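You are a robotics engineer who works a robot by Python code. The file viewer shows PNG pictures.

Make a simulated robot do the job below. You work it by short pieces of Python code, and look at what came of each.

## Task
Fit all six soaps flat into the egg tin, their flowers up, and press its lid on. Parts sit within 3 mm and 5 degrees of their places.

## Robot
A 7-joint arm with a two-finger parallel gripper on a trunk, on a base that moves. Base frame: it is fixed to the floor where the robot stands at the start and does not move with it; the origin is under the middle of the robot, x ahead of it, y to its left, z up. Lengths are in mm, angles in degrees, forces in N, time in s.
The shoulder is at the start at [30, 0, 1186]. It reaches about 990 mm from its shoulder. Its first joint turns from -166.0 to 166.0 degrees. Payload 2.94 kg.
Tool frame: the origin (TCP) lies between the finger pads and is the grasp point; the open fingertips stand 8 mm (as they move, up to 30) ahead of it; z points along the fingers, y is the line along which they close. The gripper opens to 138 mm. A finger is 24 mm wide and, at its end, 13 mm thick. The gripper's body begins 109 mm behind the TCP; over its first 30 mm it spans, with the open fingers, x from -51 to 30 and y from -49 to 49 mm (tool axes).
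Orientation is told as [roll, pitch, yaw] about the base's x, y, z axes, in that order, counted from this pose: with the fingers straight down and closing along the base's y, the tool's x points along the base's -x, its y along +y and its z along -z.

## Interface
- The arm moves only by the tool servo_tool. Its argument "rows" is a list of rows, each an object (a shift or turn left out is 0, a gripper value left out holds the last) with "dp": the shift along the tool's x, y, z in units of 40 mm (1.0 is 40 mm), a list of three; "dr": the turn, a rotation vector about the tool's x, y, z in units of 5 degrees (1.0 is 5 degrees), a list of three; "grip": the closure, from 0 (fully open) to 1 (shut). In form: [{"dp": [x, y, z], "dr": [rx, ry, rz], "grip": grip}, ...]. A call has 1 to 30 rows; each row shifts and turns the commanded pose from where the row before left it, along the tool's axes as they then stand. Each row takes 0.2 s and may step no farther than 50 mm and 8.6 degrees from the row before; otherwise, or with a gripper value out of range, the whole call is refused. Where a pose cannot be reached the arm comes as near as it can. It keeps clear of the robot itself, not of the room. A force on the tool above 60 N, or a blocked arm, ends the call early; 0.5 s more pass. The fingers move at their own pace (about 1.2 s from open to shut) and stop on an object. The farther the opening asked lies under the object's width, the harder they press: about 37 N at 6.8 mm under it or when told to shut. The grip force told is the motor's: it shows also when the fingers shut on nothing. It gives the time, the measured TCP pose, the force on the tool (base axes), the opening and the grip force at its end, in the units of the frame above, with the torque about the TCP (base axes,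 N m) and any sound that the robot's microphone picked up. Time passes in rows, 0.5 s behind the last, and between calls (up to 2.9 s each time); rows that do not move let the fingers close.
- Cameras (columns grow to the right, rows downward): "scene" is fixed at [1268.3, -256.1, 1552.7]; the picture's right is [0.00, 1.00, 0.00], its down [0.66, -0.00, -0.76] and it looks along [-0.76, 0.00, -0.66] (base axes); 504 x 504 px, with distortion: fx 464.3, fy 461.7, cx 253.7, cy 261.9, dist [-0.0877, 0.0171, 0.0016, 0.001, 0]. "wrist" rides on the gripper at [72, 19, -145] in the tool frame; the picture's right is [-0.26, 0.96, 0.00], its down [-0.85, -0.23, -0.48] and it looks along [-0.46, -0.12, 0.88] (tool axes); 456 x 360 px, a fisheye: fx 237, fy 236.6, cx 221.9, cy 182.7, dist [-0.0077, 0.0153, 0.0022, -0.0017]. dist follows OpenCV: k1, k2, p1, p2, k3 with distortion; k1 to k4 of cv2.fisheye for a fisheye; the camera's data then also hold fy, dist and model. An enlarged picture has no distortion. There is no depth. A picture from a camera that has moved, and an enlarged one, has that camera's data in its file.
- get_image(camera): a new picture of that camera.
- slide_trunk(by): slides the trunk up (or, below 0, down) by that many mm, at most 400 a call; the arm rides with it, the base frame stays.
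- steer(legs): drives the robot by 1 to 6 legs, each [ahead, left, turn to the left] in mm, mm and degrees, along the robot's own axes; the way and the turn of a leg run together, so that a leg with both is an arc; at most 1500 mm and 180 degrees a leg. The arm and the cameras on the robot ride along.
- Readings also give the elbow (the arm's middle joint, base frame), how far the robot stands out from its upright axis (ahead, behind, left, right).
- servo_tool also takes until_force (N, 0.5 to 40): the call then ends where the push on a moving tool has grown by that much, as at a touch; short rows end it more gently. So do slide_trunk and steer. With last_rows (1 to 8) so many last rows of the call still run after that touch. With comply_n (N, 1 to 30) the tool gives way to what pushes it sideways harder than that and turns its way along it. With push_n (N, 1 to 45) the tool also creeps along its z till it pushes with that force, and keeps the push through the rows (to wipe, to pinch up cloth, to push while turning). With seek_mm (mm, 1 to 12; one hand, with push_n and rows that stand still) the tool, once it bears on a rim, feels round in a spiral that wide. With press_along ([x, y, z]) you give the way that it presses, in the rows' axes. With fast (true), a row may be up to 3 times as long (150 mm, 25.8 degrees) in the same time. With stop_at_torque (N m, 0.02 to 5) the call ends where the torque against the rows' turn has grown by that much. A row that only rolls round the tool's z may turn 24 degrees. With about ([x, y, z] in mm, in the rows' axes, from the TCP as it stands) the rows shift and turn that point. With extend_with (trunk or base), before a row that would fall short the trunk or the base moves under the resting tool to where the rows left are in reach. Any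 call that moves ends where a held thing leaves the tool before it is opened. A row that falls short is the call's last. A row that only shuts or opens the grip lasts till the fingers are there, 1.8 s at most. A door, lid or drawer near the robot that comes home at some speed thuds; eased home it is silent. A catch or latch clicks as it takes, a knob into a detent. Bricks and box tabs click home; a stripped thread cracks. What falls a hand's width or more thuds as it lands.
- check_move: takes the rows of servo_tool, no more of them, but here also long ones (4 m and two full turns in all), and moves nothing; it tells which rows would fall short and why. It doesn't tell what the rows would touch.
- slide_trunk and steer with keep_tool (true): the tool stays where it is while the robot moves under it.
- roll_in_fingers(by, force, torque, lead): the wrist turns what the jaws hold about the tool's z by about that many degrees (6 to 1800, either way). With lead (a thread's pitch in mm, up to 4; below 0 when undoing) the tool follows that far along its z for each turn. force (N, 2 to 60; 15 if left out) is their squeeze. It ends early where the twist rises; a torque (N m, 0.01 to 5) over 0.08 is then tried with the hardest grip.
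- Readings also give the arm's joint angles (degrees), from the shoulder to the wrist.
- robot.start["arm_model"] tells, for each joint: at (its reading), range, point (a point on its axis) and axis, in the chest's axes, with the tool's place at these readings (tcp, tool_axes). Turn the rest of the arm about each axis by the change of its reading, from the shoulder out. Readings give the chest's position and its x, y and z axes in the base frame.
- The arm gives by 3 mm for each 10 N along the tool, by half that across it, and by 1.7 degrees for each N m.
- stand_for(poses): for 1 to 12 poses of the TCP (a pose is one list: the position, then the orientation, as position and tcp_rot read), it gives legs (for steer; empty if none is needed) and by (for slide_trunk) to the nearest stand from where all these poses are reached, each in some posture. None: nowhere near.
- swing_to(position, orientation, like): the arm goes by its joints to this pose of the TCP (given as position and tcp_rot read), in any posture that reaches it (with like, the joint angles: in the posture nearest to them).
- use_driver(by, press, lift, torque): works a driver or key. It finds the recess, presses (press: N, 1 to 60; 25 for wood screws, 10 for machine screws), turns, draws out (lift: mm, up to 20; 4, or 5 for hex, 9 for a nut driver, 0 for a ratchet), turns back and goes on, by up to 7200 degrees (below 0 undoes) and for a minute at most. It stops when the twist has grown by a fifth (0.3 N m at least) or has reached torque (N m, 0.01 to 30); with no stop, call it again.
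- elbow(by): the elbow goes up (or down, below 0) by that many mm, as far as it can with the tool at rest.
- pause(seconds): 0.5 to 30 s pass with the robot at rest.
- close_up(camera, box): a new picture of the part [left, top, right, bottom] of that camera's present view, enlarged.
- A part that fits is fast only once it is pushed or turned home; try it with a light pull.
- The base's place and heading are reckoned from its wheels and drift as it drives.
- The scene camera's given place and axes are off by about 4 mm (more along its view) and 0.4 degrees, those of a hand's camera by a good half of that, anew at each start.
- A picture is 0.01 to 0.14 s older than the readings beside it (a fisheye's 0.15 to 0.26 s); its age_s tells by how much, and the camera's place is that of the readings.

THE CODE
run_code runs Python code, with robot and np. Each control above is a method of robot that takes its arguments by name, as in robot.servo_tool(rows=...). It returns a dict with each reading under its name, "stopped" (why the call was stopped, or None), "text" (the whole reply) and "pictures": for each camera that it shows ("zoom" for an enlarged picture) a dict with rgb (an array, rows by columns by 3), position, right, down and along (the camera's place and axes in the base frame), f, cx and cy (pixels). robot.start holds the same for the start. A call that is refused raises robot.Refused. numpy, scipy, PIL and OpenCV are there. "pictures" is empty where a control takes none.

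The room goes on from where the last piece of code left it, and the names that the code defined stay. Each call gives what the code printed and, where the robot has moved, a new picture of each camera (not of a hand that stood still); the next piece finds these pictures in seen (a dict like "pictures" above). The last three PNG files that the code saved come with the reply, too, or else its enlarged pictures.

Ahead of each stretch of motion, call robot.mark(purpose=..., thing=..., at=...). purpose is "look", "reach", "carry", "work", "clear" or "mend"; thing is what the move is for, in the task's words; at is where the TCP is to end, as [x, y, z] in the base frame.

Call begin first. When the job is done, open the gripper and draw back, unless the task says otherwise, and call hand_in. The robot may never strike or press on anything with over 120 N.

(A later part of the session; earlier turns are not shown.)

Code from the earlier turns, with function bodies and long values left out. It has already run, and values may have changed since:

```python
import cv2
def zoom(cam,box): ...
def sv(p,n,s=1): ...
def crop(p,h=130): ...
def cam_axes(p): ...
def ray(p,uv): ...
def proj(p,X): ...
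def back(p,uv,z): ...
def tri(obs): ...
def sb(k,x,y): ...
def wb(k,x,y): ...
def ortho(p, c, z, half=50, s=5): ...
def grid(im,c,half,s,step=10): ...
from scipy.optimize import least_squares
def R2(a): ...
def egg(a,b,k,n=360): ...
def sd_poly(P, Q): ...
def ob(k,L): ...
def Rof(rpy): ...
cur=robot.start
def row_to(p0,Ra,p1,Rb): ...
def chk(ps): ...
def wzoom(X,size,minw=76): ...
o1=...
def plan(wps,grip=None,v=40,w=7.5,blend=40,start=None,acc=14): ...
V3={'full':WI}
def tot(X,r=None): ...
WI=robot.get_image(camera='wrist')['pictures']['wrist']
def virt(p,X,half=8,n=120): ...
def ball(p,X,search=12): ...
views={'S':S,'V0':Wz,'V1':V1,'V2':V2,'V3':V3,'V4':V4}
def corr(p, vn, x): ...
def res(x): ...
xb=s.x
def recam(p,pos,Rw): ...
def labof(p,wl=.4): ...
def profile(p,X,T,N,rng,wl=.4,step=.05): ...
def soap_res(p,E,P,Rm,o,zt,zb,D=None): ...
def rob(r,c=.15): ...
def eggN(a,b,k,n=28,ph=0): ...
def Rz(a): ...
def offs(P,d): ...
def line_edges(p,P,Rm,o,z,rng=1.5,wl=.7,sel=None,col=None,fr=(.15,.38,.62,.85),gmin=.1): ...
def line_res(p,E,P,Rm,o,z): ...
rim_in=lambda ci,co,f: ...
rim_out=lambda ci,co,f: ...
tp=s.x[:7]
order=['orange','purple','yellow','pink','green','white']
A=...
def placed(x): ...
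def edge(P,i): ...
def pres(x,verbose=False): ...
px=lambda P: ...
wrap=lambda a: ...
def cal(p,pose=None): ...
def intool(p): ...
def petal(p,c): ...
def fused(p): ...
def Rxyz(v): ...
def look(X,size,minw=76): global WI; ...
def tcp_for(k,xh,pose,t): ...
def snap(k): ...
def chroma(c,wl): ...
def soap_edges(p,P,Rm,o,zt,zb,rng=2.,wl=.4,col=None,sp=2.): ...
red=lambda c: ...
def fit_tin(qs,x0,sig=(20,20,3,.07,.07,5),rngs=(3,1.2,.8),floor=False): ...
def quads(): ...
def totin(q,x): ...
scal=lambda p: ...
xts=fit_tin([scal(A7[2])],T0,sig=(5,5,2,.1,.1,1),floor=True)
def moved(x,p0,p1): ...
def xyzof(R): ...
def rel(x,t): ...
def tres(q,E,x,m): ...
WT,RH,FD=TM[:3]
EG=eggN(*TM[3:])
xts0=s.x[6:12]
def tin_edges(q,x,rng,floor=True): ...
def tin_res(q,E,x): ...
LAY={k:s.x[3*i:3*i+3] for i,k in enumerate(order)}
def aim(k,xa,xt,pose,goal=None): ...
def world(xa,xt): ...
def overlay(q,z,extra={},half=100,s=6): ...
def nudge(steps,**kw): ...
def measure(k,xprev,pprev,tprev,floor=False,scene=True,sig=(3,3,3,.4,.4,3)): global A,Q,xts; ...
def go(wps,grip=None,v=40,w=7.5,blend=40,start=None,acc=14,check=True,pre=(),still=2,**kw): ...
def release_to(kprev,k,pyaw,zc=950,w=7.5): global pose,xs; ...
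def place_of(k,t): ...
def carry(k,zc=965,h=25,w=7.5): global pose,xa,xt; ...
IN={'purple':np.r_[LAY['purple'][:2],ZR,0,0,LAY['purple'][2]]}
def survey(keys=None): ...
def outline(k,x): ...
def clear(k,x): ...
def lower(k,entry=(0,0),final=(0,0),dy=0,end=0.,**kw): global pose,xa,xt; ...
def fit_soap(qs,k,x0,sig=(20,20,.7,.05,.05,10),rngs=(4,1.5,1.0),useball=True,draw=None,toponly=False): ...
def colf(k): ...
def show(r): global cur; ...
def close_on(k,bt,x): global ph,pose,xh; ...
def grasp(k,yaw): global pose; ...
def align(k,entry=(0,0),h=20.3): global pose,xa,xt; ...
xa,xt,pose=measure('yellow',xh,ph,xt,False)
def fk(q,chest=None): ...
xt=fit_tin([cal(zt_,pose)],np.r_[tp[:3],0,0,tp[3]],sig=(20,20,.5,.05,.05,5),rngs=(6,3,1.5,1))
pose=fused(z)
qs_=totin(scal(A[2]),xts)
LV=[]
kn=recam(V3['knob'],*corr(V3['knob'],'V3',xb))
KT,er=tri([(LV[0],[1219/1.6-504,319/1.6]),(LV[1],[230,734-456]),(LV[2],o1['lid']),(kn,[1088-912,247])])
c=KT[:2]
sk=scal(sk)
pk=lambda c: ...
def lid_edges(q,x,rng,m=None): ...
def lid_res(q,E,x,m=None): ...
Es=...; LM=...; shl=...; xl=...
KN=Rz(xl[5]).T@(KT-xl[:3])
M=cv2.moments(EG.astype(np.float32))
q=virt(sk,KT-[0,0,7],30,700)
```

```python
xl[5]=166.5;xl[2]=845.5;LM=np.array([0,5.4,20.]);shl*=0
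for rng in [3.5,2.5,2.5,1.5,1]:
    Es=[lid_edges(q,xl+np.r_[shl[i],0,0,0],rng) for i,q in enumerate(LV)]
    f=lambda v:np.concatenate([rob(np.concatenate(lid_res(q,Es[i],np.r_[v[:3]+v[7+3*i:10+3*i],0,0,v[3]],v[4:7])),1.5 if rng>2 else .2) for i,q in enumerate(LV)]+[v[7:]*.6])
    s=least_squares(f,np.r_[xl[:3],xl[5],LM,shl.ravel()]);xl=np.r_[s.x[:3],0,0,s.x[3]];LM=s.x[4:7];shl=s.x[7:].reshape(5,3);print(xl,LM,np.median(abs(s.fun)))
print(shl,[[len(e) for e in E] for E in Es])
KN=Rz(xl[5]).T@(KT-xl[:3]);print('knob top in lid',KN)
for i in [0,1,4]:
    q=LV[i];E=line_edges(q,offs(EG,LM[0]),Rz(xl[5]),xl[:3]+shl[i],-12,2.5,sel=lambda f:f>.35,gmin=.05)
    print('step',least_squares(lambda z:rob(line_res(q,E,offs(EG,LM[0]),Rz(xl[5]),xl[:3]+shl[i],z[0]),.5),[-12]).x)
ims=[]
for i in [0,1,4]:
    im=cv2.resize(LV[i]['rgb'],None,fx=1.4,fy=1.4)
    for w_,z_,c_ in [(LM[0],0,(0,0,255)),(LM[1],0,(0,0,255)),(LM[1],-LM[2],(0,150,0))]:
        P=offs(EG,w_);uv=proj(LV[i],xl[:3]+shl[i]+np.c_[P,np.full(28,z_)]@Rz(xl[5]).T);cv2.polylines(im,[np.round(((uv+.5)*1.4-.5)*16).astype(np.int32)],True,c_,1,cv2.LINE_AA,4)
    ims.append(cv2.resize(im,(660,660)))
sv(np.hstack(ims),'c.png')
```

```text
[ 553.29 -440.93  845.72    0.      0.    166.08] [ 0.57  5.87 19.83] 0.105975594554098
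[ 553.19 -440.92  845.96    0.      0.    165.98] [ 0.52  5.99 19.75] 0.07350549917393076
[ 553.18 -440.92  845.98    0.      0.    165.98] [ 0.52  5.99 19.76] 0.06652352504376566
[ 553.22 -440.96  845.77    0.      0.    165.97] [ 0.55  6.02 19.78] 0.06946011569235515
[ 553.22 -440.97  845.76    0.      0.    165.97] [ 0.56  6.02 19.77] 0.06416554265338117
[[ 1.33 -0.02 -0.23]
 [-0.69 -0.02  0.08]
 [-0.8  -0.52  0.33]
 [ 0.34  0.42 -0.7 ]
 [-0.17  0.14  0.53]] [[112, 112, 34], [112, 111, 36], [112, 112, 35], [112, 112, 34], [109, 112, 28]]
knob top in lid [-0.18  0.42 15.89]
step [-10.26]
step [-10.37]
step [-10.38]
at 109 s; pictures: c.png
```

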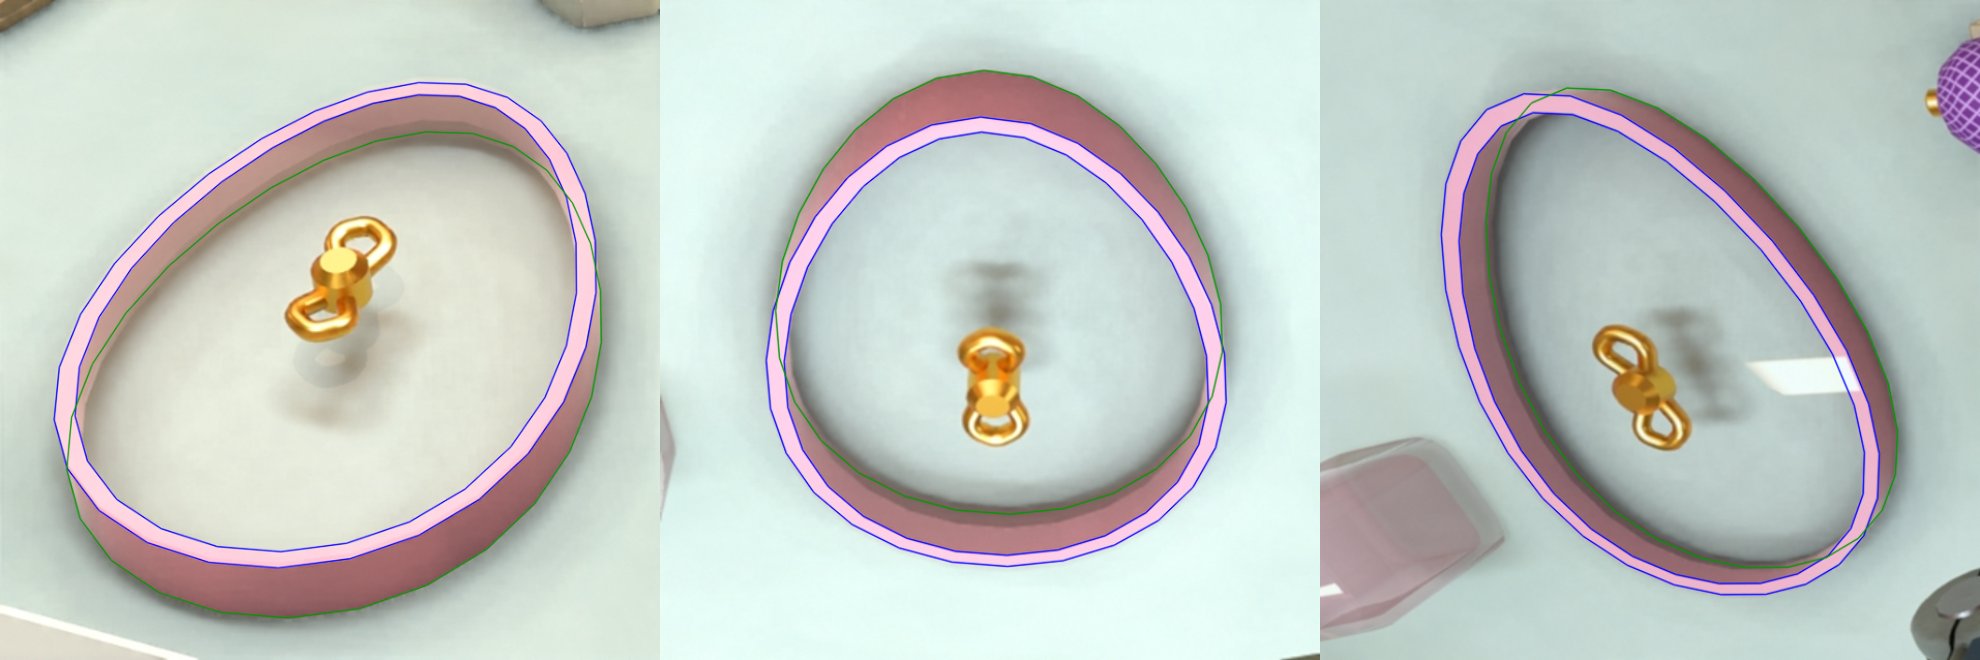

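```python
robot.mark(purpose='clear',thing='green soap',at=[float(v) for v in pose[:3]])
show(robot.servo_tool(rows=[{'grip':0.82}]))
tp[:4]=[338.2,-649.,849.6,-108.2];xtin=xt.copy()
b=xl[:3]+[-1.6,.3,0]
robot.mark(purpose='reach',thing='lid',at=[float(b[0]),float(b[1]),876.])
rows=plan([[pose[0],pose[1],935,pose[5]],[b[0],b[1],935,-14],[b[0],b[1],905,-14]],v=40,w=8,blend=35,start=pose)
for r_ in rows[3:]: r_['grip']=.75
rows+=[{'dp':[0,0,0]}]*2
assert robot.check_move(rows=rows)['text'].startswith('every')
show(robot.servo_tool(rows=rows))
def lquads(x):
    global WI
    WI=robot.get_image(camera='wrist')['pictures']['wrist']
    return [wzoom(np.r_[x[:2]+R2(x[5])@np.array(c),x[2]-5],125) for c in [(48,31),(-48,33),(-48,-33),(48,-31)]]
def fit_lid(qs,x0,sig=(20,20,1,.05,.05,5),rngs=(4,2.5,1.2,.8)):
    x0=np.array(x0,float);x=x0.copy()
    for rng in rngs:
        Es=[lid_edges(q,x,rng) for q in qs]
        s=least_squares(lambda x:np.concatenate([rob(np.concatenate(lid_res(q,E,x)),.2 if rng<2 else 1.5)/.3 for q,E in zip(qs,Es)]+[(x-x0)/np.array(sig)]),x);x=s.x
    rs=[np.concatenate(lid_res(q,E,x)) for q,E in zip(qs,Es)]
    print('lid',x,[(len(r),round(float(np.median(r)),2),round(float(np.median(abs(r))),2)) for r in rs if len(r)]);return x
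LQ=lquads(xl);pose=fused(LQ[0]);print(pose)
xl2=fit_lid([cal(q,pose) for q in LQ],np.r_[b,0,0,166])
st=zoom('scene',[56,196,148,288]);xts=fit_tin([scal(st)],xts0,sig=(5,5,.01,.01,.01,1),rngs=(2,1))
sv(np.hstack([cv2.resize(wzoom(b,210)['rgb'],(504,504)),st['rgb']]),'a.png',1.7)
qs_=totin(scal(st),xts)
for k in order:
    d2,r2,_=ball(qs_,IN[k][:3],5);X=qs_['position']+d2*(7.7-qs_['position'][2])/d2[2];print(k,X[:2]-LAY[k][:2])
```

```text
{'stopped': None, 'time': 109.3, 'position': [305.4, -623.7, 874.8], 'tcp_rot': [0.3, 0.0, 54.1], 'force': [0.4, 0.5, 0.0], 'finger_gap': 24.1, 'finger_force': 0.0, 'joint angles': [37.5, 43.7, -7.3, 104.0, 9.0, 33.0, -122.5]} 1187.6 ['mean force: [0.57, -0.05, 0.19]']
{'stopped': None, 'time': 112.4, 'position': [553.1, -440.5, 904.4], 'tcp_rot': [-0.1, -0.1, -14.3], 'force': [0.0, 0.7, -0.2], 'finger_gap': 34.5, 'finger_force': 0.1, 'joint angles': [-8.1, 48.2, -24.2, 92.5, 25.6, 44.7, -31.3]} 1186.8 ['mean force: [0.36, 0.12, 0.11]']
[ 552.55 -440.93  904.11   -0.13   -0.07  -14.22]
lid [ 551.35 -440.97  844.05   -0.     -0.    165.97] [(46, -0.0, 0.0), (51, -0.0, 0.05), (56, -0.01, 0.06), (53, -0.0, 0.0)]
tin [ 341.07 -647.24  849.76    0.09    0.03 -107.98] [(47, -0.01, 0.08), (54, -0.03, 0.11)]
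orange [0.01 0.65]
purple [ 0.12 -1.04]
yellow [0.29 0.25]
pink [-0.18 -0.79]
green [-1.31 -0.88]
white [1.46 0.98]
at 112 s; pictures: scene, wrist, a.png
```

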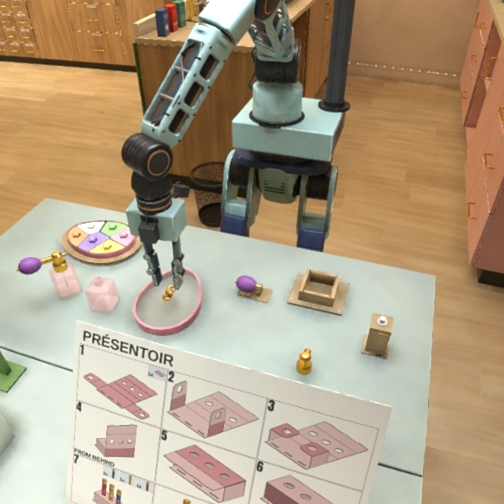

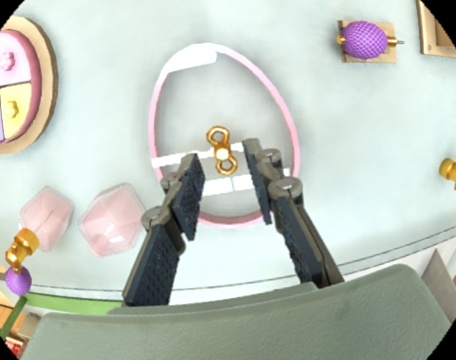

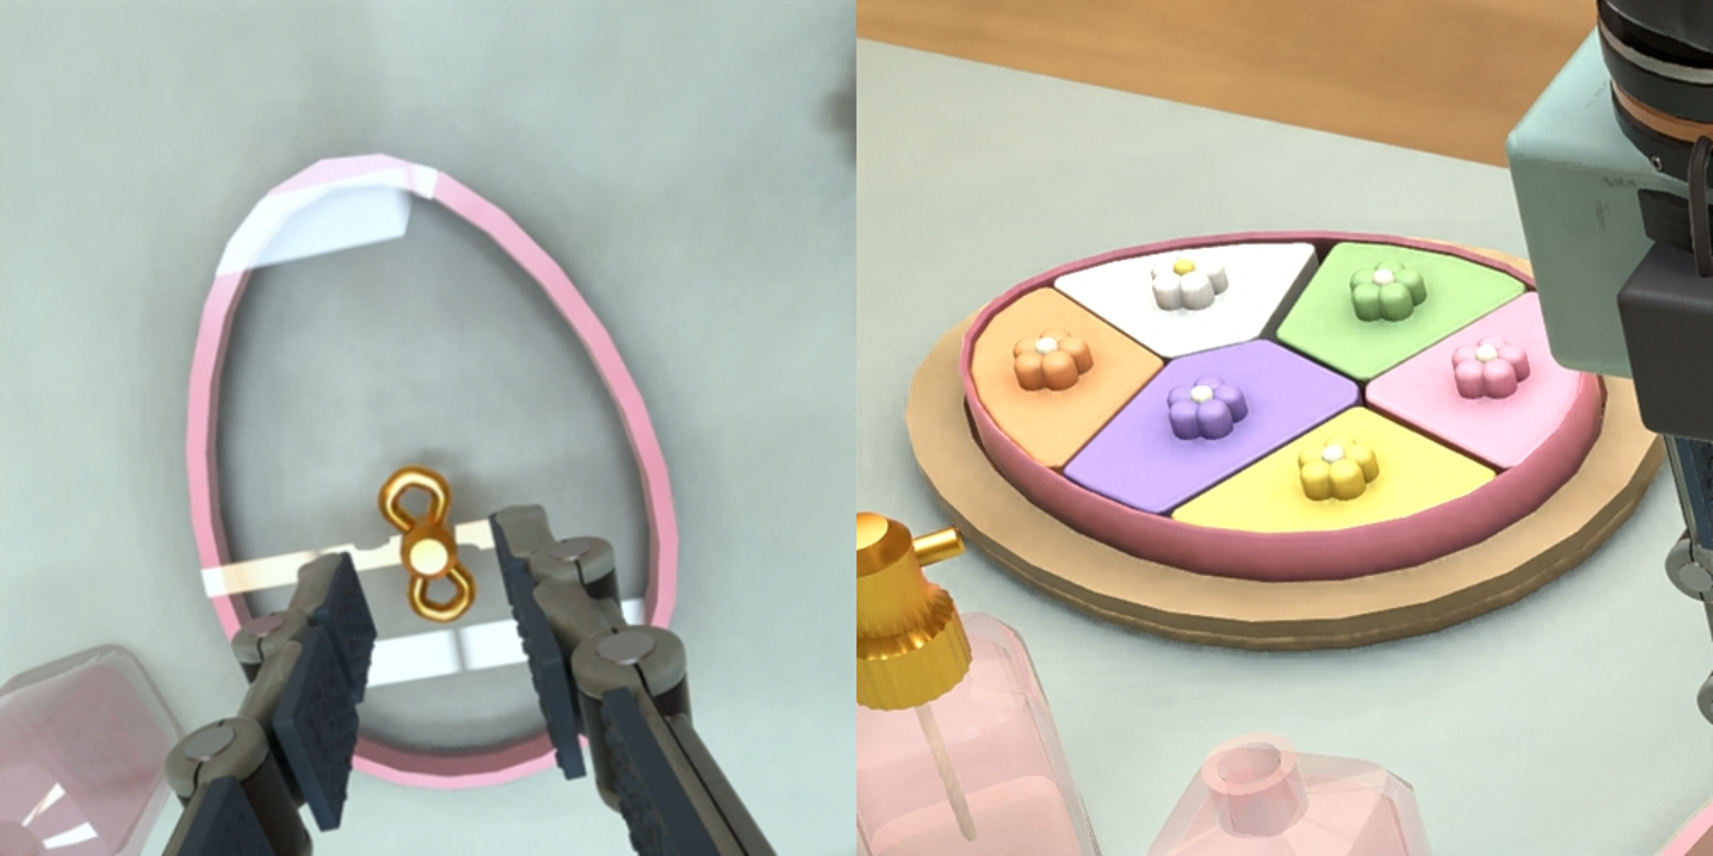

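```python
tgt=[xl2[0],xl2[1],xl2[2]+30,xl2[5]-180]
r=go([[tgt[0],tgt[1],tgt[2]+16,tgt[3]],tgt],v=5,w=1.2,acc=3,blend=6,start=pose,until_force=4,still=1)
LQ=lquads(xl2);pose=fused(LQ[0]);print(pose)
xl3=fit_lid([cal(q,pose) for q in LQ],xl2);bt=(xl3[:3]-pose[:3])@Rof(pose[3:]);print('lid in tool',bt)
assert r['stopped'] is None and abs(bt[0])<3 and abs(bt[1])<2.5 and bt[2]<33.5
r=robot.servo_tool(rows=([{'dp':[0,0,float(.7*(bt[2]-30)/40)]}] if bt[2]>31.5 else [])+[{'grip':0.925},{'dp':[0,0,0]}]);show(r)
LQ=lquads(xl2);pose=fused(LQ[0]);print(pose)
xh=fit_lid([cal(q,pose) for q in LQ],xl3,sig=(20,20,1,.3,.3,5));ph=pose.copy();print('lid in tool',(xh[:3]-pose[:3])@Rof(pose[3:]))
sv(np.hstack([cv2.resize(wzoom(xh[:3]+[0,0,8],70)['rgb'],(504,504)),zoom('scene',[126,250,210,334])['rgb']]),'a.png',1.7)
```

```text
{'stopped': None, 'time': 114.4, 'position': [550.0, -441.7, 874.5], 'tcp_rot': [-0.1, -0.2, -14.3], 'force': [-1.0, -0.1, -0.1], 'finger_gap': 34.5, 'finger_force': 0.1, 'joint angles': [-6.7, 51.1, -22.5, 92.7, 26.6, 41.4, -32.4]} 1186.8 []
[ 550.17 -441.57  874.32   -0.13   -0.21  -14.22]
lid [ 551.94 -439.68  844.66   -0.01   -0.02  165.83] [(43, -0.0, 0.05), (55, 0.0, 0.07), (65, -0.0, 0.05), (58, 0.0, 0.05)]
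lid in tool [-1.14  2.33 29.65]
{'stopped': None, 'time': 115.4, 'position': [550.0, -441.6, 874.5], 'tcp_rot': [0.4, 0.0, -14.1], 'force': [0.3, 0.3, -0.7], 'finger_gap': 20.1, 'finger_force': 32.4, 'joint angles': [-6.2, 51.2, -22.2, 92.4, 26.8, 41.8, -32.8]} 1186.8 ['mean force: [0.24, -0.01, -0.05]']
[ 550.26 -441.48  874.39    0.42   -0.05  -14.12]
lid [ 551.54 -441.    844.99   -0.04   -0.13  166.31] [(45, 0.0, 0.01), (52, -0.0, 0.05), (67, 0.05, 0.05), (55, -0.01, 0.01)]
lid in tool [-1.1   0.56 29.41]
at 115 s; pictures: scene, wrist, a.png
```

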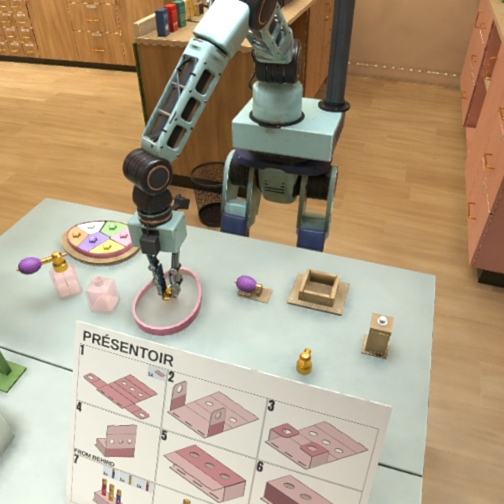

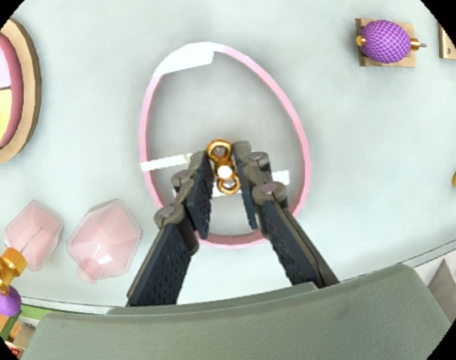

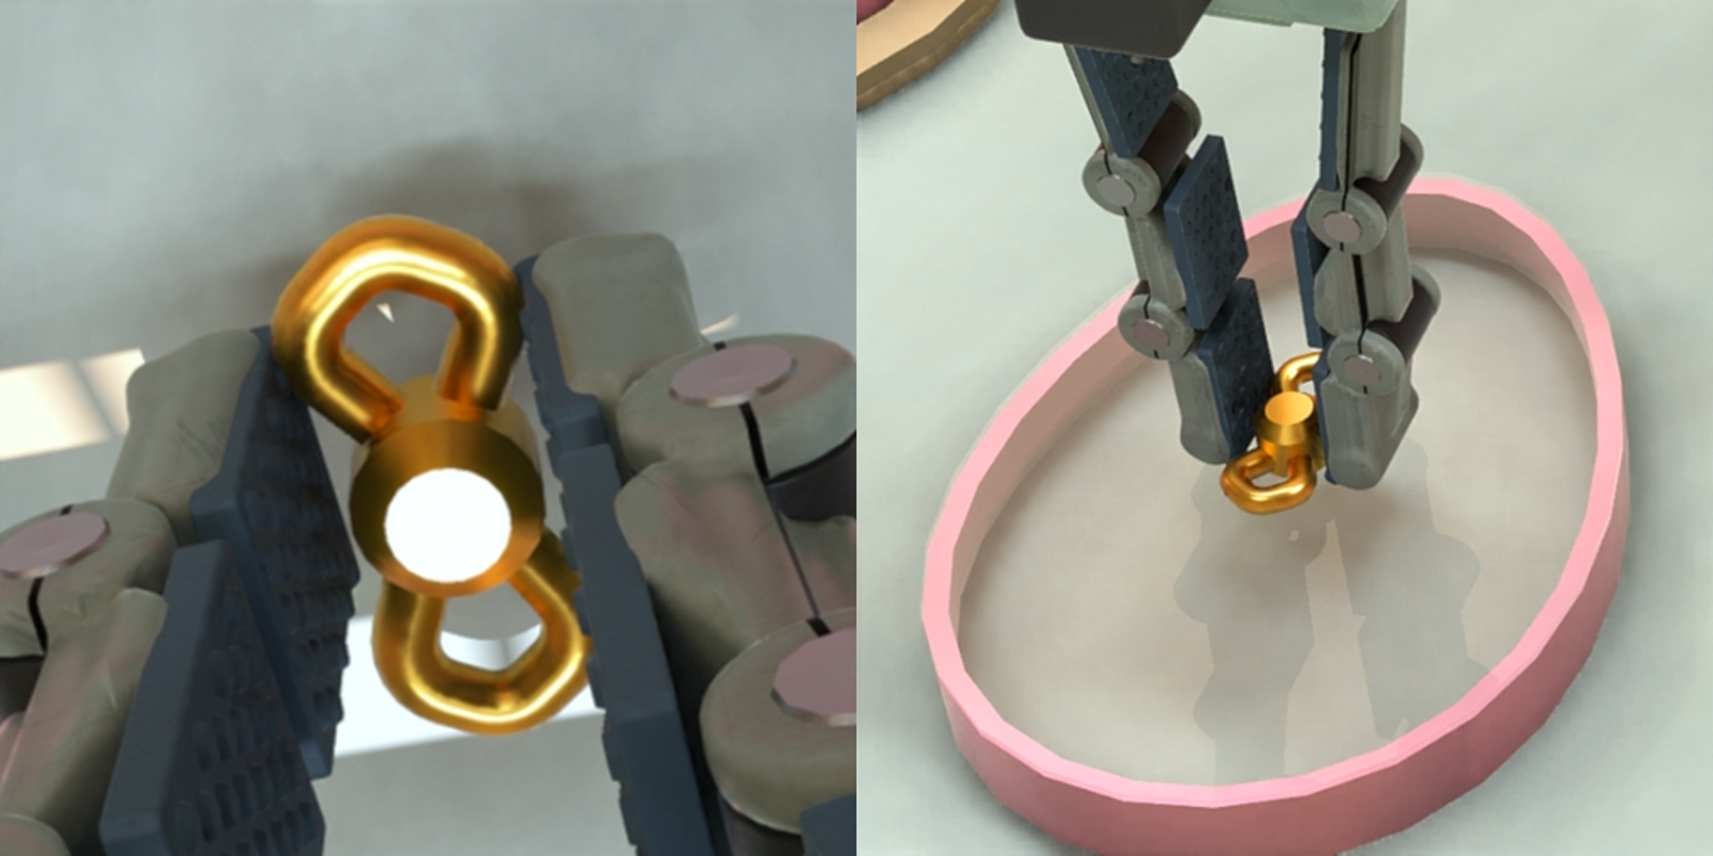

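```python
dy=wrap(tp[3]-xh[5]);g=np.r_[np.r_[tp[:2],tp[2]+11.5]+Rz(dy)@(ph[:3]-xh[:3]),ph[5]+dy];print(g)
robot.mark(purpose='carry',thing='lid',at=[float(v) for v in g[:3]])
st_=ph.copy();st_[3:5]=[.1,-.1]
r=go([[ph[0],ph[1],978,ph[5]],[g[0],g[1],970,g[3]],[g[0],g[1],g[2]+21,g[3]]],v=34,w=7,acc=10,blend=45,start=st_)
def lmeasure(xprev,pprev):
    global A,LQ,xts,xt,pose,xa
    LQ=lquads(np.r_[tp[:2],tp[2]+15,0,0,tp[3]]);pose=fused(LQ[0]);print('pose',pose)
    A=[wzoom(np.r_[tp[:2],tp[2]+15],230),None,zoom('scene',[56,188,148,280])]
    sv(np.hstack([cv2.resize(A[0]['rgb'],(504,504)),A[2]['rgb']]),'a.png',1.8)
    return fit_lid([cal(q,pose) for q in LQ],moved(xprev,pprev,pose),sig=(5,5,3,3,3,5))
xw=lmeasure(xh,ph);print(moved(xh,ph,pose))
```

```text
[ 338.58 -650.31  890.5    71.37]
{'stopped': None, 'time': 119.8, 'position': [338.9, -649.1, 911.0], 'tcp_rot': [0.1, 0.1, 71.5], 'force': [0.0, 0.3, -0.9], 'finger_gap': 20.1, 'finger_force': 32.3, 'joint angles': [36.2, 43.6, -7.1, 95.2, 7.2, 41.6, -136.4]} 1185.4 ['mean force: [0.25, 0.06, -0.75]']
pose [ 338.82 -649.57  912.06    0.09    0.07   71.53]
lid [ 338.6  -648.36  882.68   -0.17   -0.25 -108.03] [(69, -0.0, 0.05), (49, -0.0, 0.06), (46, 0.04, 0.06), (74, -0.01, 0.05)]
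[ 338.57 -648.37  882.66   -0.1    -0.33 -108.04]
at 120 s; pictures: scene, wrist, a.png
```

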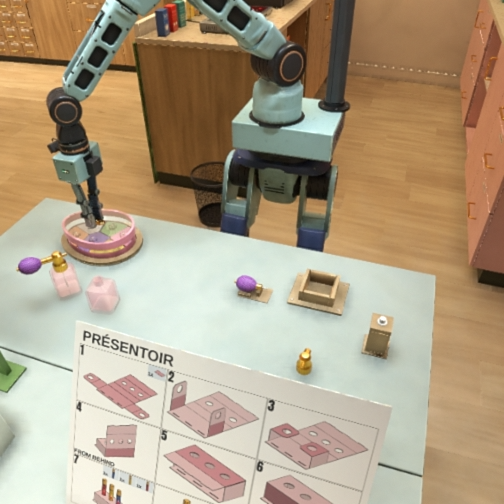

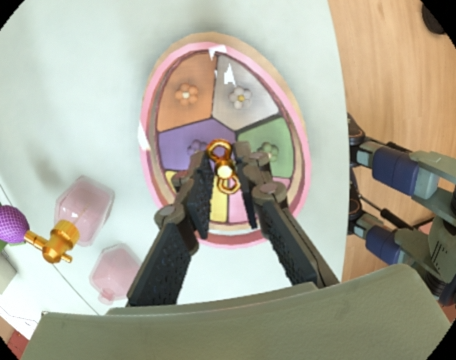

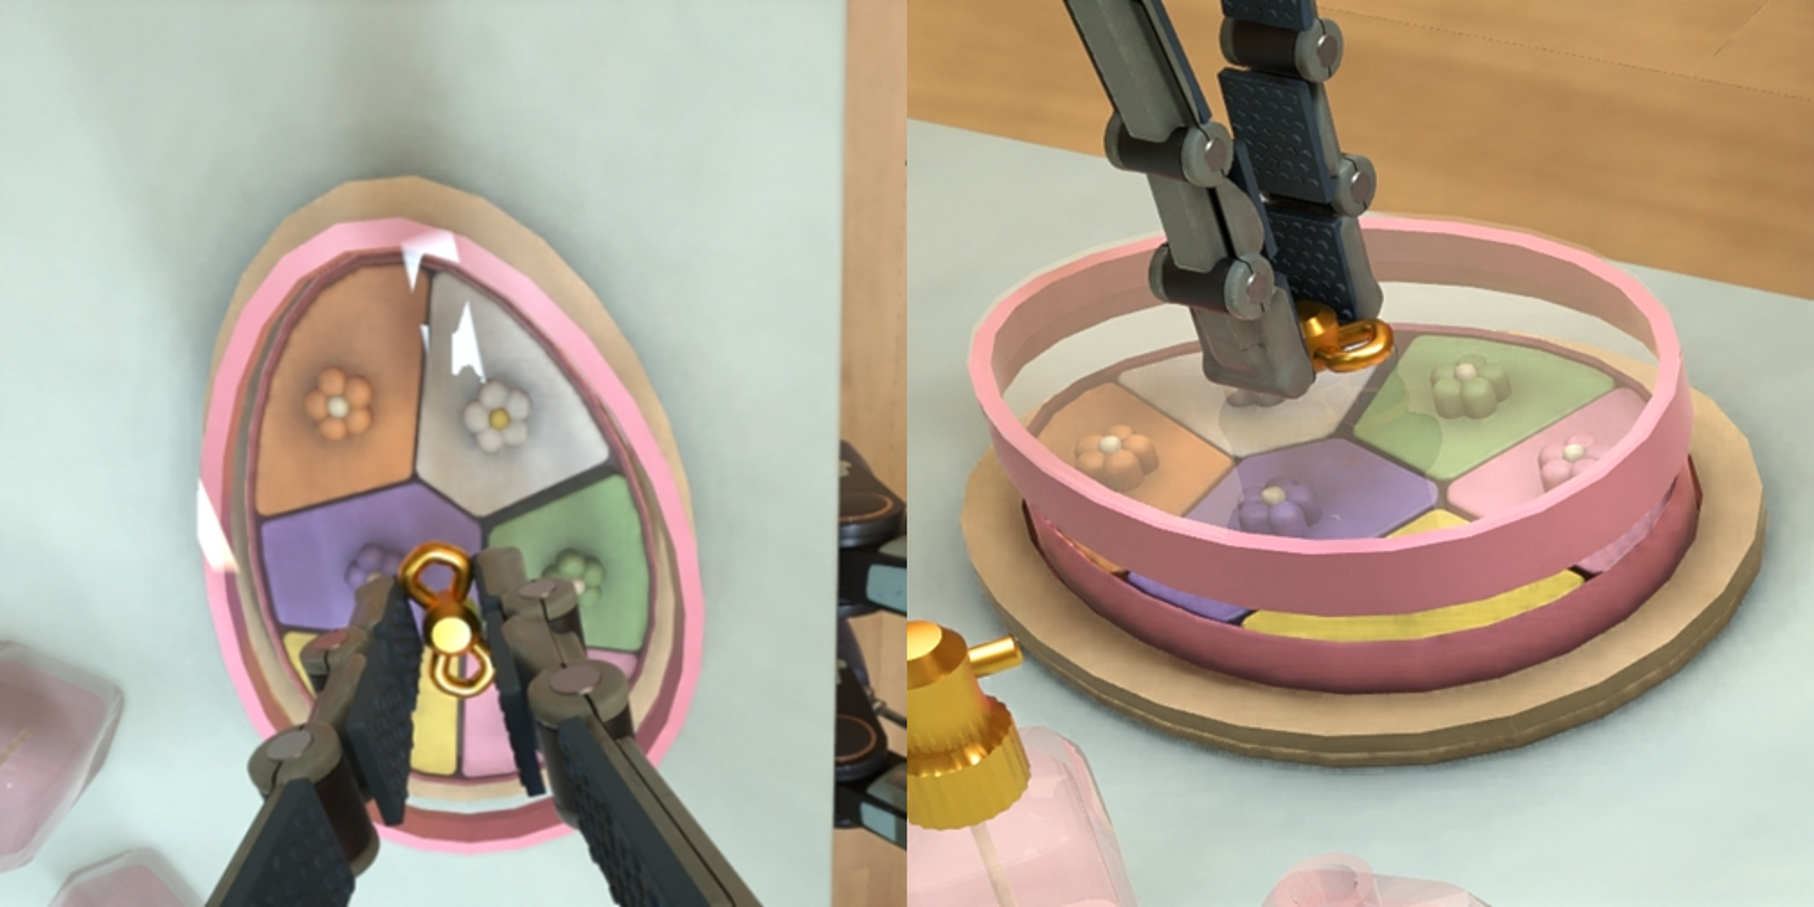

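```python
BT={'orange':(-.3,.9),'white':(1.47,1.1),'purple':(0,-.9)}
def tin_through(qs,x0):
    x0=np.array(x0,float);x=x0.copy();bs=[]
    for k in ['orange','white']:
        X=np.r_[LAY[k][:2]+BT[k],7.7];W=x[:3]+Rxyz(x[3:])@X;q=cal(wzoom(W,60),pose);d,rad,_=ball(q,W,6);bs.append((q,d,X))
    fb=lambda x:np.concatenate([np.cross(d,x[:3]+Rxyz(x[3:])@X-q['position'])/.2 for q,d,X in bs]+[(x-x0)/np.array([9,9,.7,.07,.07,1])])
    x=least_squares(fb,x).x;print('by balls',x)
    rd=lambda c:c[1]>7 and -.5*c[1]<c[2]<.8*c[1]
    for rng in [1.5,.9]:
        Es=[line_edges(q,offs(EG,WT),Rxyz(x[3:]),x[:3],RH,rng,.3,sel=lambda f:f>.08,col=lambda ci,co,f:rd(ci) and co[1]<ci[1]-5,gmin=.05) for q in qs]
        g_=lambda x:np.concatenate([line_res(q,E,offs(EG,WT),Rxyz(x[3:]),x[:3],RH) for q,E in zip(qs,Es) if E])
        x=least_squares(lambda x:np.r_[rob(g_(x),.25)/.3,fb(x)],x).x
    print('with rim',x,len(g_(x)),np.median(abs(g_(x))));return x
def lrel():
    global xt,xa
    qs=[cal(q,pose) for q in LQ];xt=tin_through(qs,np.r_[tp[:3],0,0,tp[3]]);xa=rel(xw,xt);print('wrist: lid in tin',xa)
    fit_lid([totin(scal(A[2]),xts)],xa,sig=(5,5,.05,.05,.05,2),rngs=(2.5,1.2,1))
    xa=fit_lid([totin(q,xt) for q in qs]+[totin(scal(A[2]),xts)],xa,sig=(5,5,2,1,1,2),rngs=(2.5,1.2,1))
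lrel()
```

```text
by balls [ 338.41 -649.26  849.46    0.     -0.   -108.32]
with rim [ 338.15 -649.43  849.75   -0.     -0.01 -108.23] 108 0.10535753885037691
wrist: lid in tin [-1.16  0.1  32.93  0.28 -0.08  0.2 ]
lid [-0.71 -0.14 32.94  0.19 -0.12  0.03] [(135, 0.0, 0.06)]
lid [-1.06  0.12 33.11  0.19 -0.08  0.11] [(68, -0.1, 0.1), (49, -0.06, 0.06), (46, -0.0, 0.05), (72, -0.11, 0.11), (139, -0.06, 0.08)]
at 120 s; pictures: 466_zoom.png, 467_zoom.png
```

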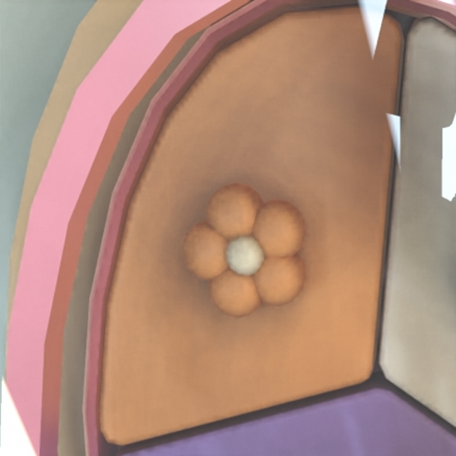

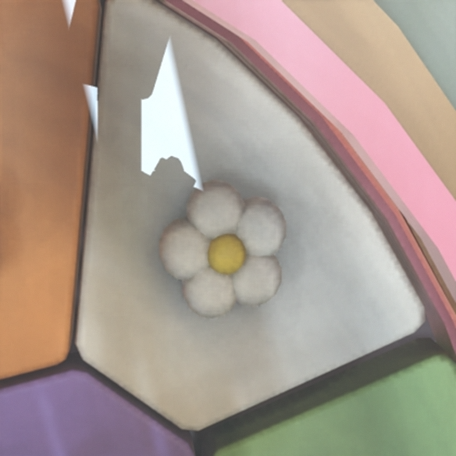

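```python
r=nudge([(.4,-.05,-2,-.05),(.35,-.05,-3.5,-.05),(0,0,-3.5,0)]+[(0,0,-2,0)]*3+[(0,0,-1.5,0)]*5+[(0,0,0,0)]*2,until_force=5)
if r['stopped']: show(robot.pause(seconds=.5))
xw=lmeasure(xh,ph);print(moved(xh,ph,pose));lrel();print(cur['wrist_torque'])
```

```text
{'stopped': None, 'time': 122.6, 'position': [337.7, -652.0, 891.1], 'tcp_rot': [0.2, 0.1, 71.5], 'force': [1.9, 0.6, 2.3], 'finger_gap': 20.1, 'finger_force': 31.6, 'joint angles': [36.6, 46.0, -6.7, 94.7, 7.2, 39.8, -136.5]} 1185.5 ['mean force: [1.27, 0.25, 2.12]']
pose [ 338.87 -651.86  891.19    0.19    0.07   71.51]
lid [ 338.62 -650.63  861.83    0.09   -0.28 -108.1 ] [(72, -0.01, 0.05), (53, -0.0, 0.05), (66, 0.05, 0.06), (81, -0.01, 0.05)]
[ 338.58 -650.64  861.79   -0.07   -0.23 -108.06]
by balls [ 338.94 -650.4   849.3     0.     -0.   -108.35]
with rim [ 339.15 -650.18  847.72    0.01    0.01 -108.3 ] 30 0.12829764390542617
wrist: lid in tin [ 0.59 -0.36 14.11  0.25  0.17  0.2 ]
lid [-0.47  0.91 14.12  0.16  0.14 -0.35] [(162, 0.01, 0.08)]
lid [ 0.18  0.14 13.47  0.01  0.15 -0.12] [(73, 0.26, 0.31), (54, 0.03, 0.07), (66, 0.64, 0.64), (81, 0.56, 0.56), (160, -0.0, 0.08)]
[0.03, 0.07, -0.01]
at 123 s; pictures: scene, wrist, a.png
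```

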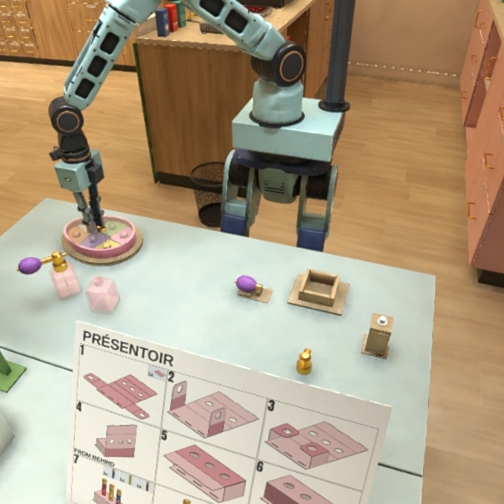

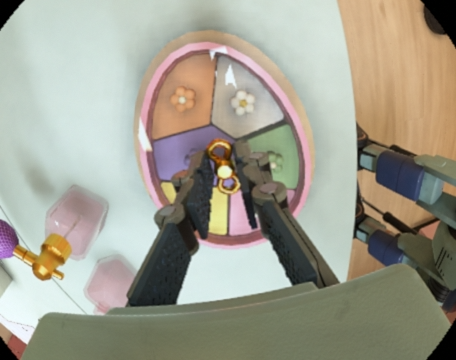

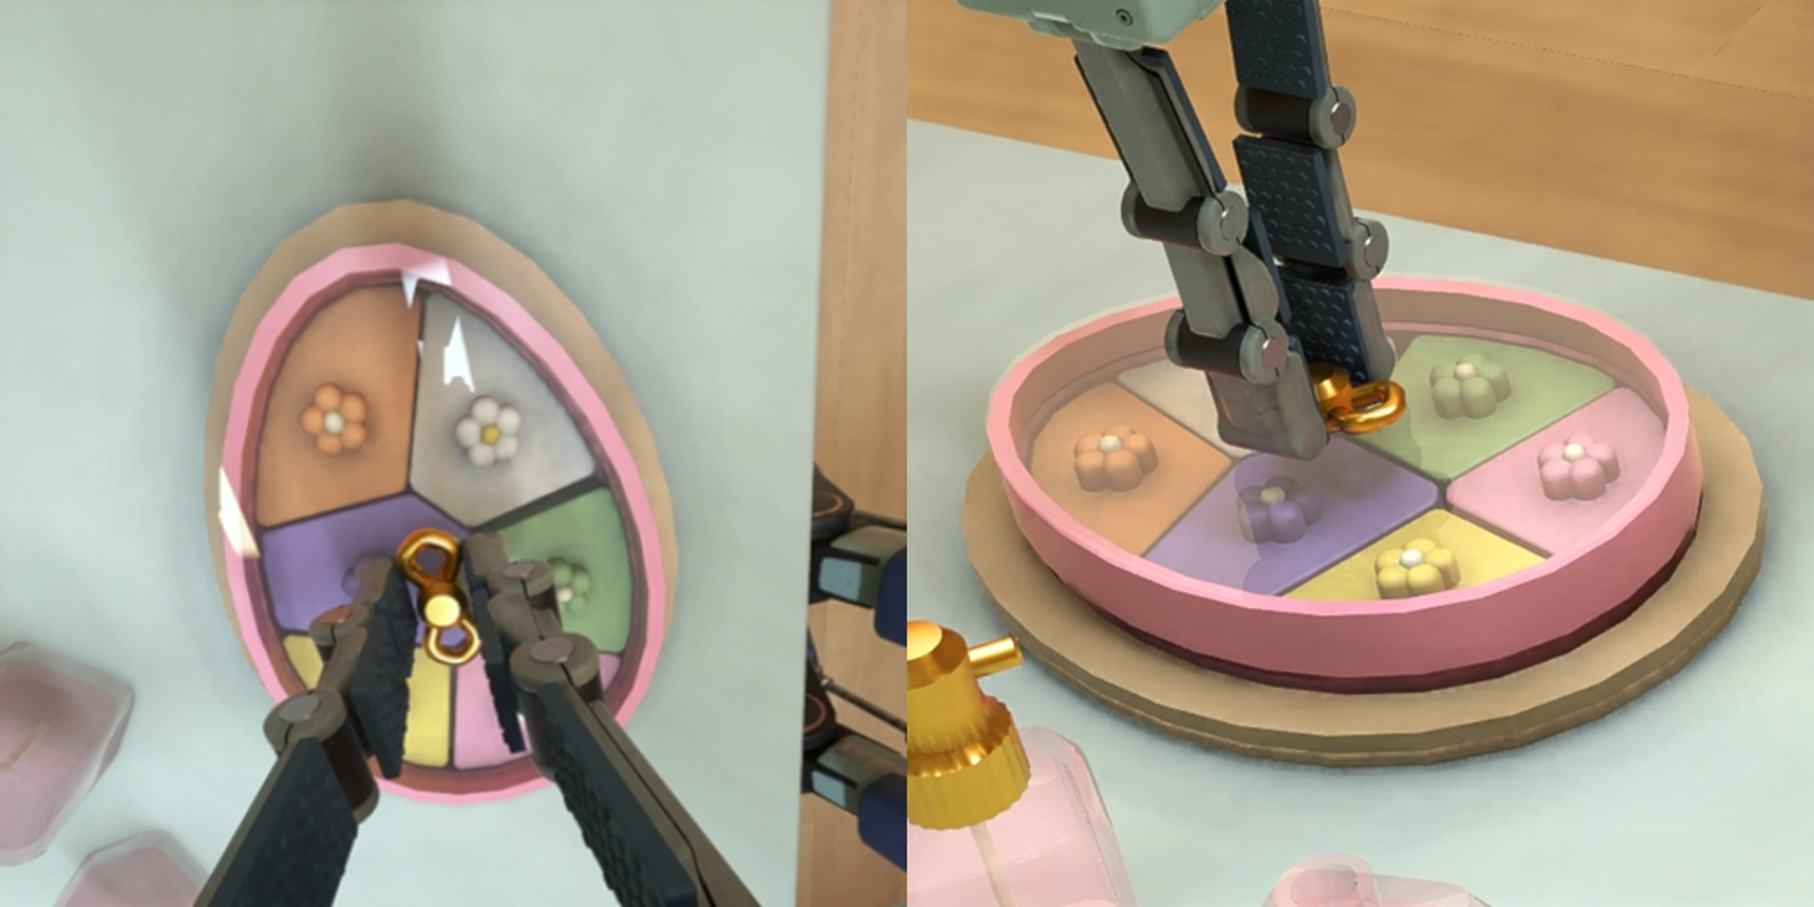

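```python
robot.mark(purpose='work',thing='lid',at=[float(pose[0]),float(pose[1]),float(pose[2]-2)])
def slid():
    p=zoom('scene',[56,188,148,280]);x=fit_lid([totin(scal(p),xts)],[0,0,12.3,0,0,-.2],sig=(.15,.15,3,1,1,1),rngs=(3,1.2,1));return p,x
p0,x0_=slid()
r=robot.servo_tool(rows=[{'dp':[0,0,0]}]*7,push_n=25);show(r);print(cur['wrist_torque'])
p1,x1_=slid()
xw=lmeasure(xh,ph);print(moved(xh,ph,pose))
```

```text
lid [ 0.15  0.15 13.43  0.05  0.1  -0.17] [(163, 0.0, 0.08)]
{'stopped': None, 'time': 124.4, 'position': [338.4, -650.1, 890.0], 'tcp_rot': [-0.2, 0.7, 71.6], 'force': [-0.4, 5.4, 23.1], 'finger_gap': 20.1, 'finger_force': 31.8, 'joint angles': [36.5, 46.3, -6.6, 95.0, 7.1, 38.6, -136.4]} 1185.7 ['mean force: [0.51, 3.66, 20.37]', 'heard: snap']
[-0.15, 0.07, 0.0]
lid [ 0.23  0.23 11.8  -0.12  0.1  -0.07] [(162, 0.0, 0.06)]
pose [ 338.61 -650.77  889.89   -0.22    0.63   71.59]
lid [ 338.44 -649.69  861.17    0.26   -0.11 -108.12] [(72, 0.0, 0.04), (56, 0.0, 0.03), (66, -0.0, 0.05), (82, -0.0, 0.04)]
[ 338.43 -649.9   860.47   -0.73   -0.44 -107.98]
at 124 s; pictures: scene, wrist, a.png
```

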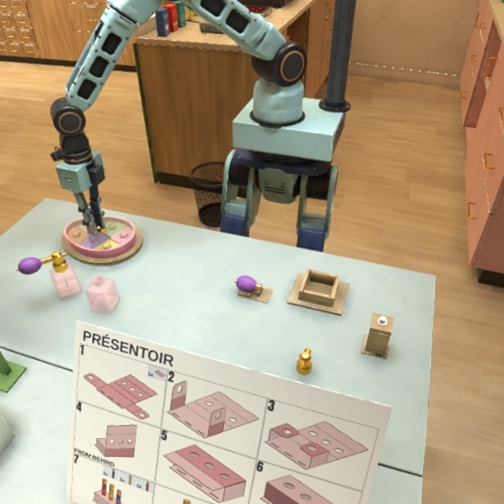

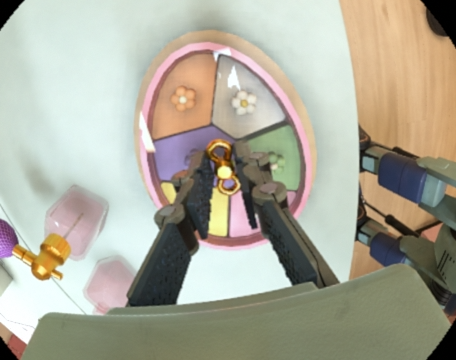

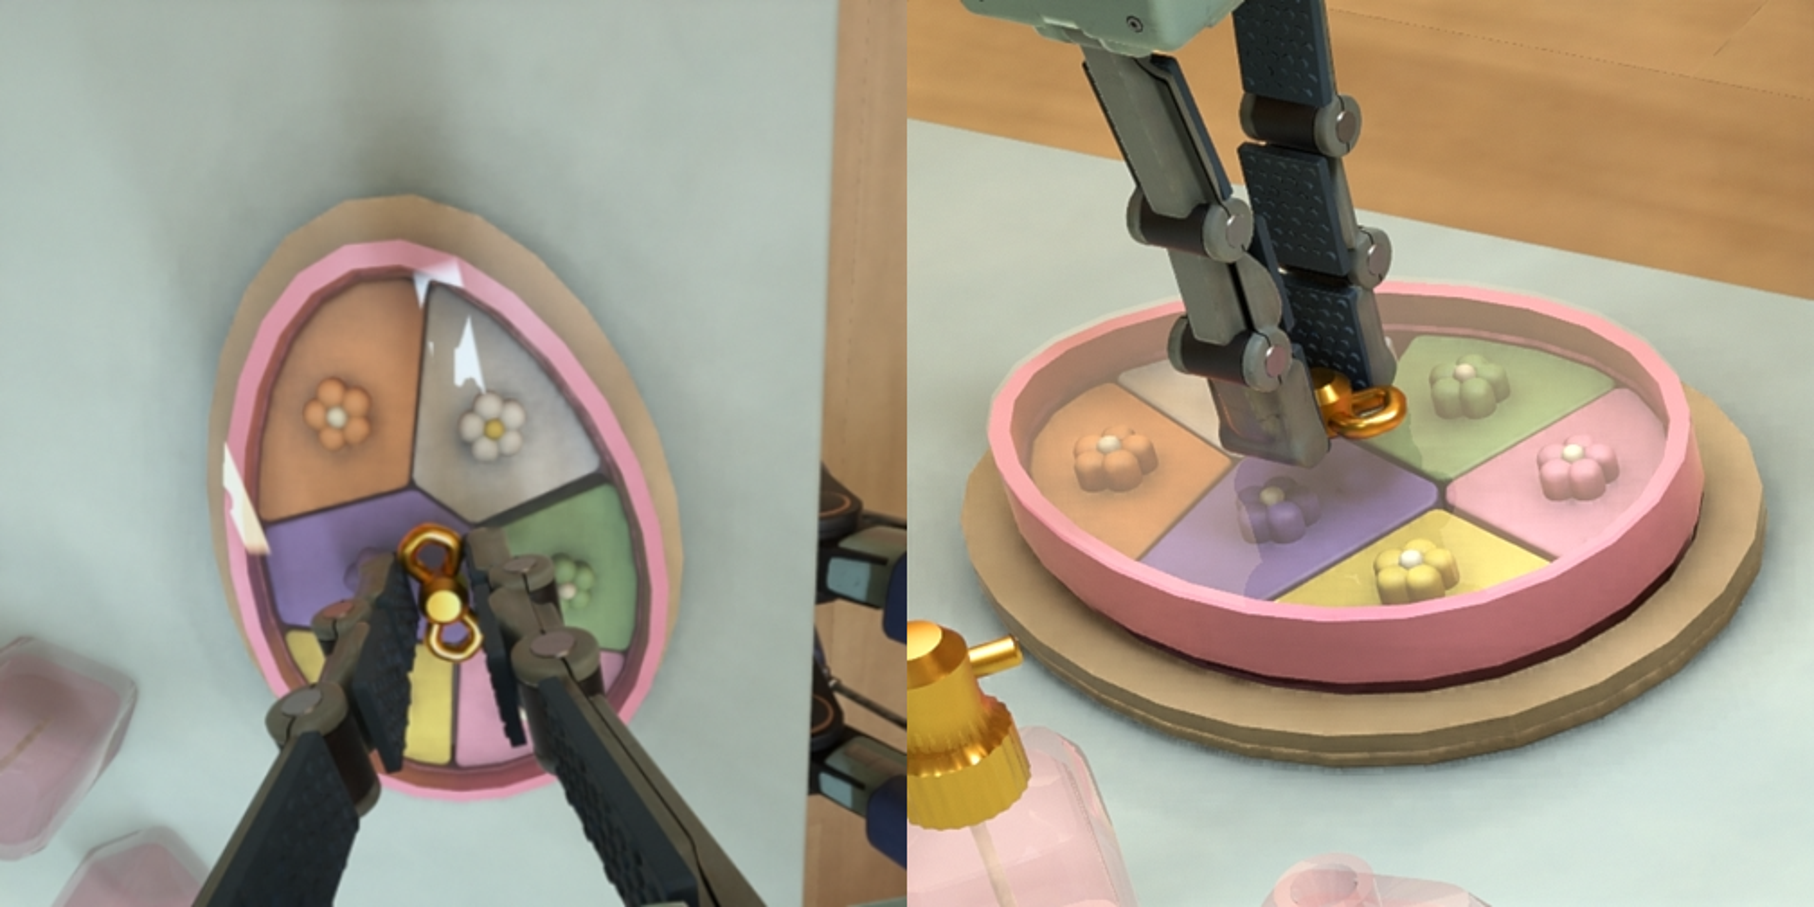

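```python
import re
def mf(r):
    m=re.search(r'mean force: \[(.*?)\]',r['text']);return np.array([float(v) for v in m.group(1).split(',')]) if m else np.array(r['force'])
fz=23.
for it in range(4):
    d=min(4.,max(.6,(fz+2.5)*.26))
    r=nudge([(0,0,d/2,0)]*2+[(0,0,0,0)]*2);fz=mf(r)[2];print('up',d,'fz',fz)
    p2,x2_=slid()
    if fz<-1.8 or x2_[2]>12.8: break
sv(np.hstack([p1['rgb'],p2['rgb']]),'a.png',1.8)
```

```text
{'stopped': None, 'time': 125.3, 'position': [338.4, -650.1, 890.1], 'tcp_rot': [-0.2, 0.5, 71.6], 'force': [1.0, 2.7, 14.8], 'finger_gap': 20.1, 'finger_force': 32.0, 'joint angles': [36.7, 46.2, -6.4, 95.0, 7.0, 38.9, -136.4]} 1184.8 ['mean force: [1.0, 2.73, 14.36]']
up 4.0 fz 14.36
lid [ 0.2   0.2  11.79 -0.13  0.14 -0.19] [(161, 0.0, 0.07)]
{'stopped': None, 'time': 126.2, 'position': [338.5, -650.3, 890.2], 'tcp_rot': [-0.1, 0.2, 71.6], 'force': [-0.3, 2.9, 4.1], 'finger_gap': 20.1, 'finger_force': 32.5, 'joint angles': [36.9, 46.2, -6.3, 94.8, 7.0, 39.3, -136.5]} 1185.9 ['mean force: [-0.44, 2.81, 4.21]']
up 4.0 fz 4.21
lid [ 0.23  0.23 11.88 -0.15  0.07 -0.15] [(163, 0.0, 0.07)]
{'stopped': None, 'time': 127.1, 'position': [338.5, -650.3, 890.2], 'tcp_rot': [-0.1, 0.2, 71.6], 'force': [0.5, 2.8, 4.6], 'finger_gap': 20.1, 'finger_force': 31.7, 'joint angles': [36.9, 46.2, -6.3, 94.8, 7.0, 39.3, -136.5]} 1186.0 ['mean force: [-0.07, 2.67, 4.77]']
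up 1.7446000000000002 fz 4.77
lid [ 0.23  0.21 11.82 -0.15  0.1  -0.2 ] [(158, -0.0, 0.07)]
{'stopped': None, 'time': 128.0, 'position': [338.4, -650.3, 890.3], 'tcp_rot': [-0.2, 0.1, 71.6], 'force': [1.5, 2.1, 1.0], 'finger_gap': 20.1, 'finger_force': 31.5, 'joint angles': [37.1, 46.1, -6.2, 94.9, 7.1, 39.3, -136.6]} 1185.9 ['mean force: [2.04, 2.15, 0.2]']
up 1.8901999999999999 fz 0.2
lid [ 0.22  0.21 11.88 -0.14  0.09 -0.24] [(156, 0.0, 0.07)]
at 128 s; pictures: scene, wrist, a.png
```

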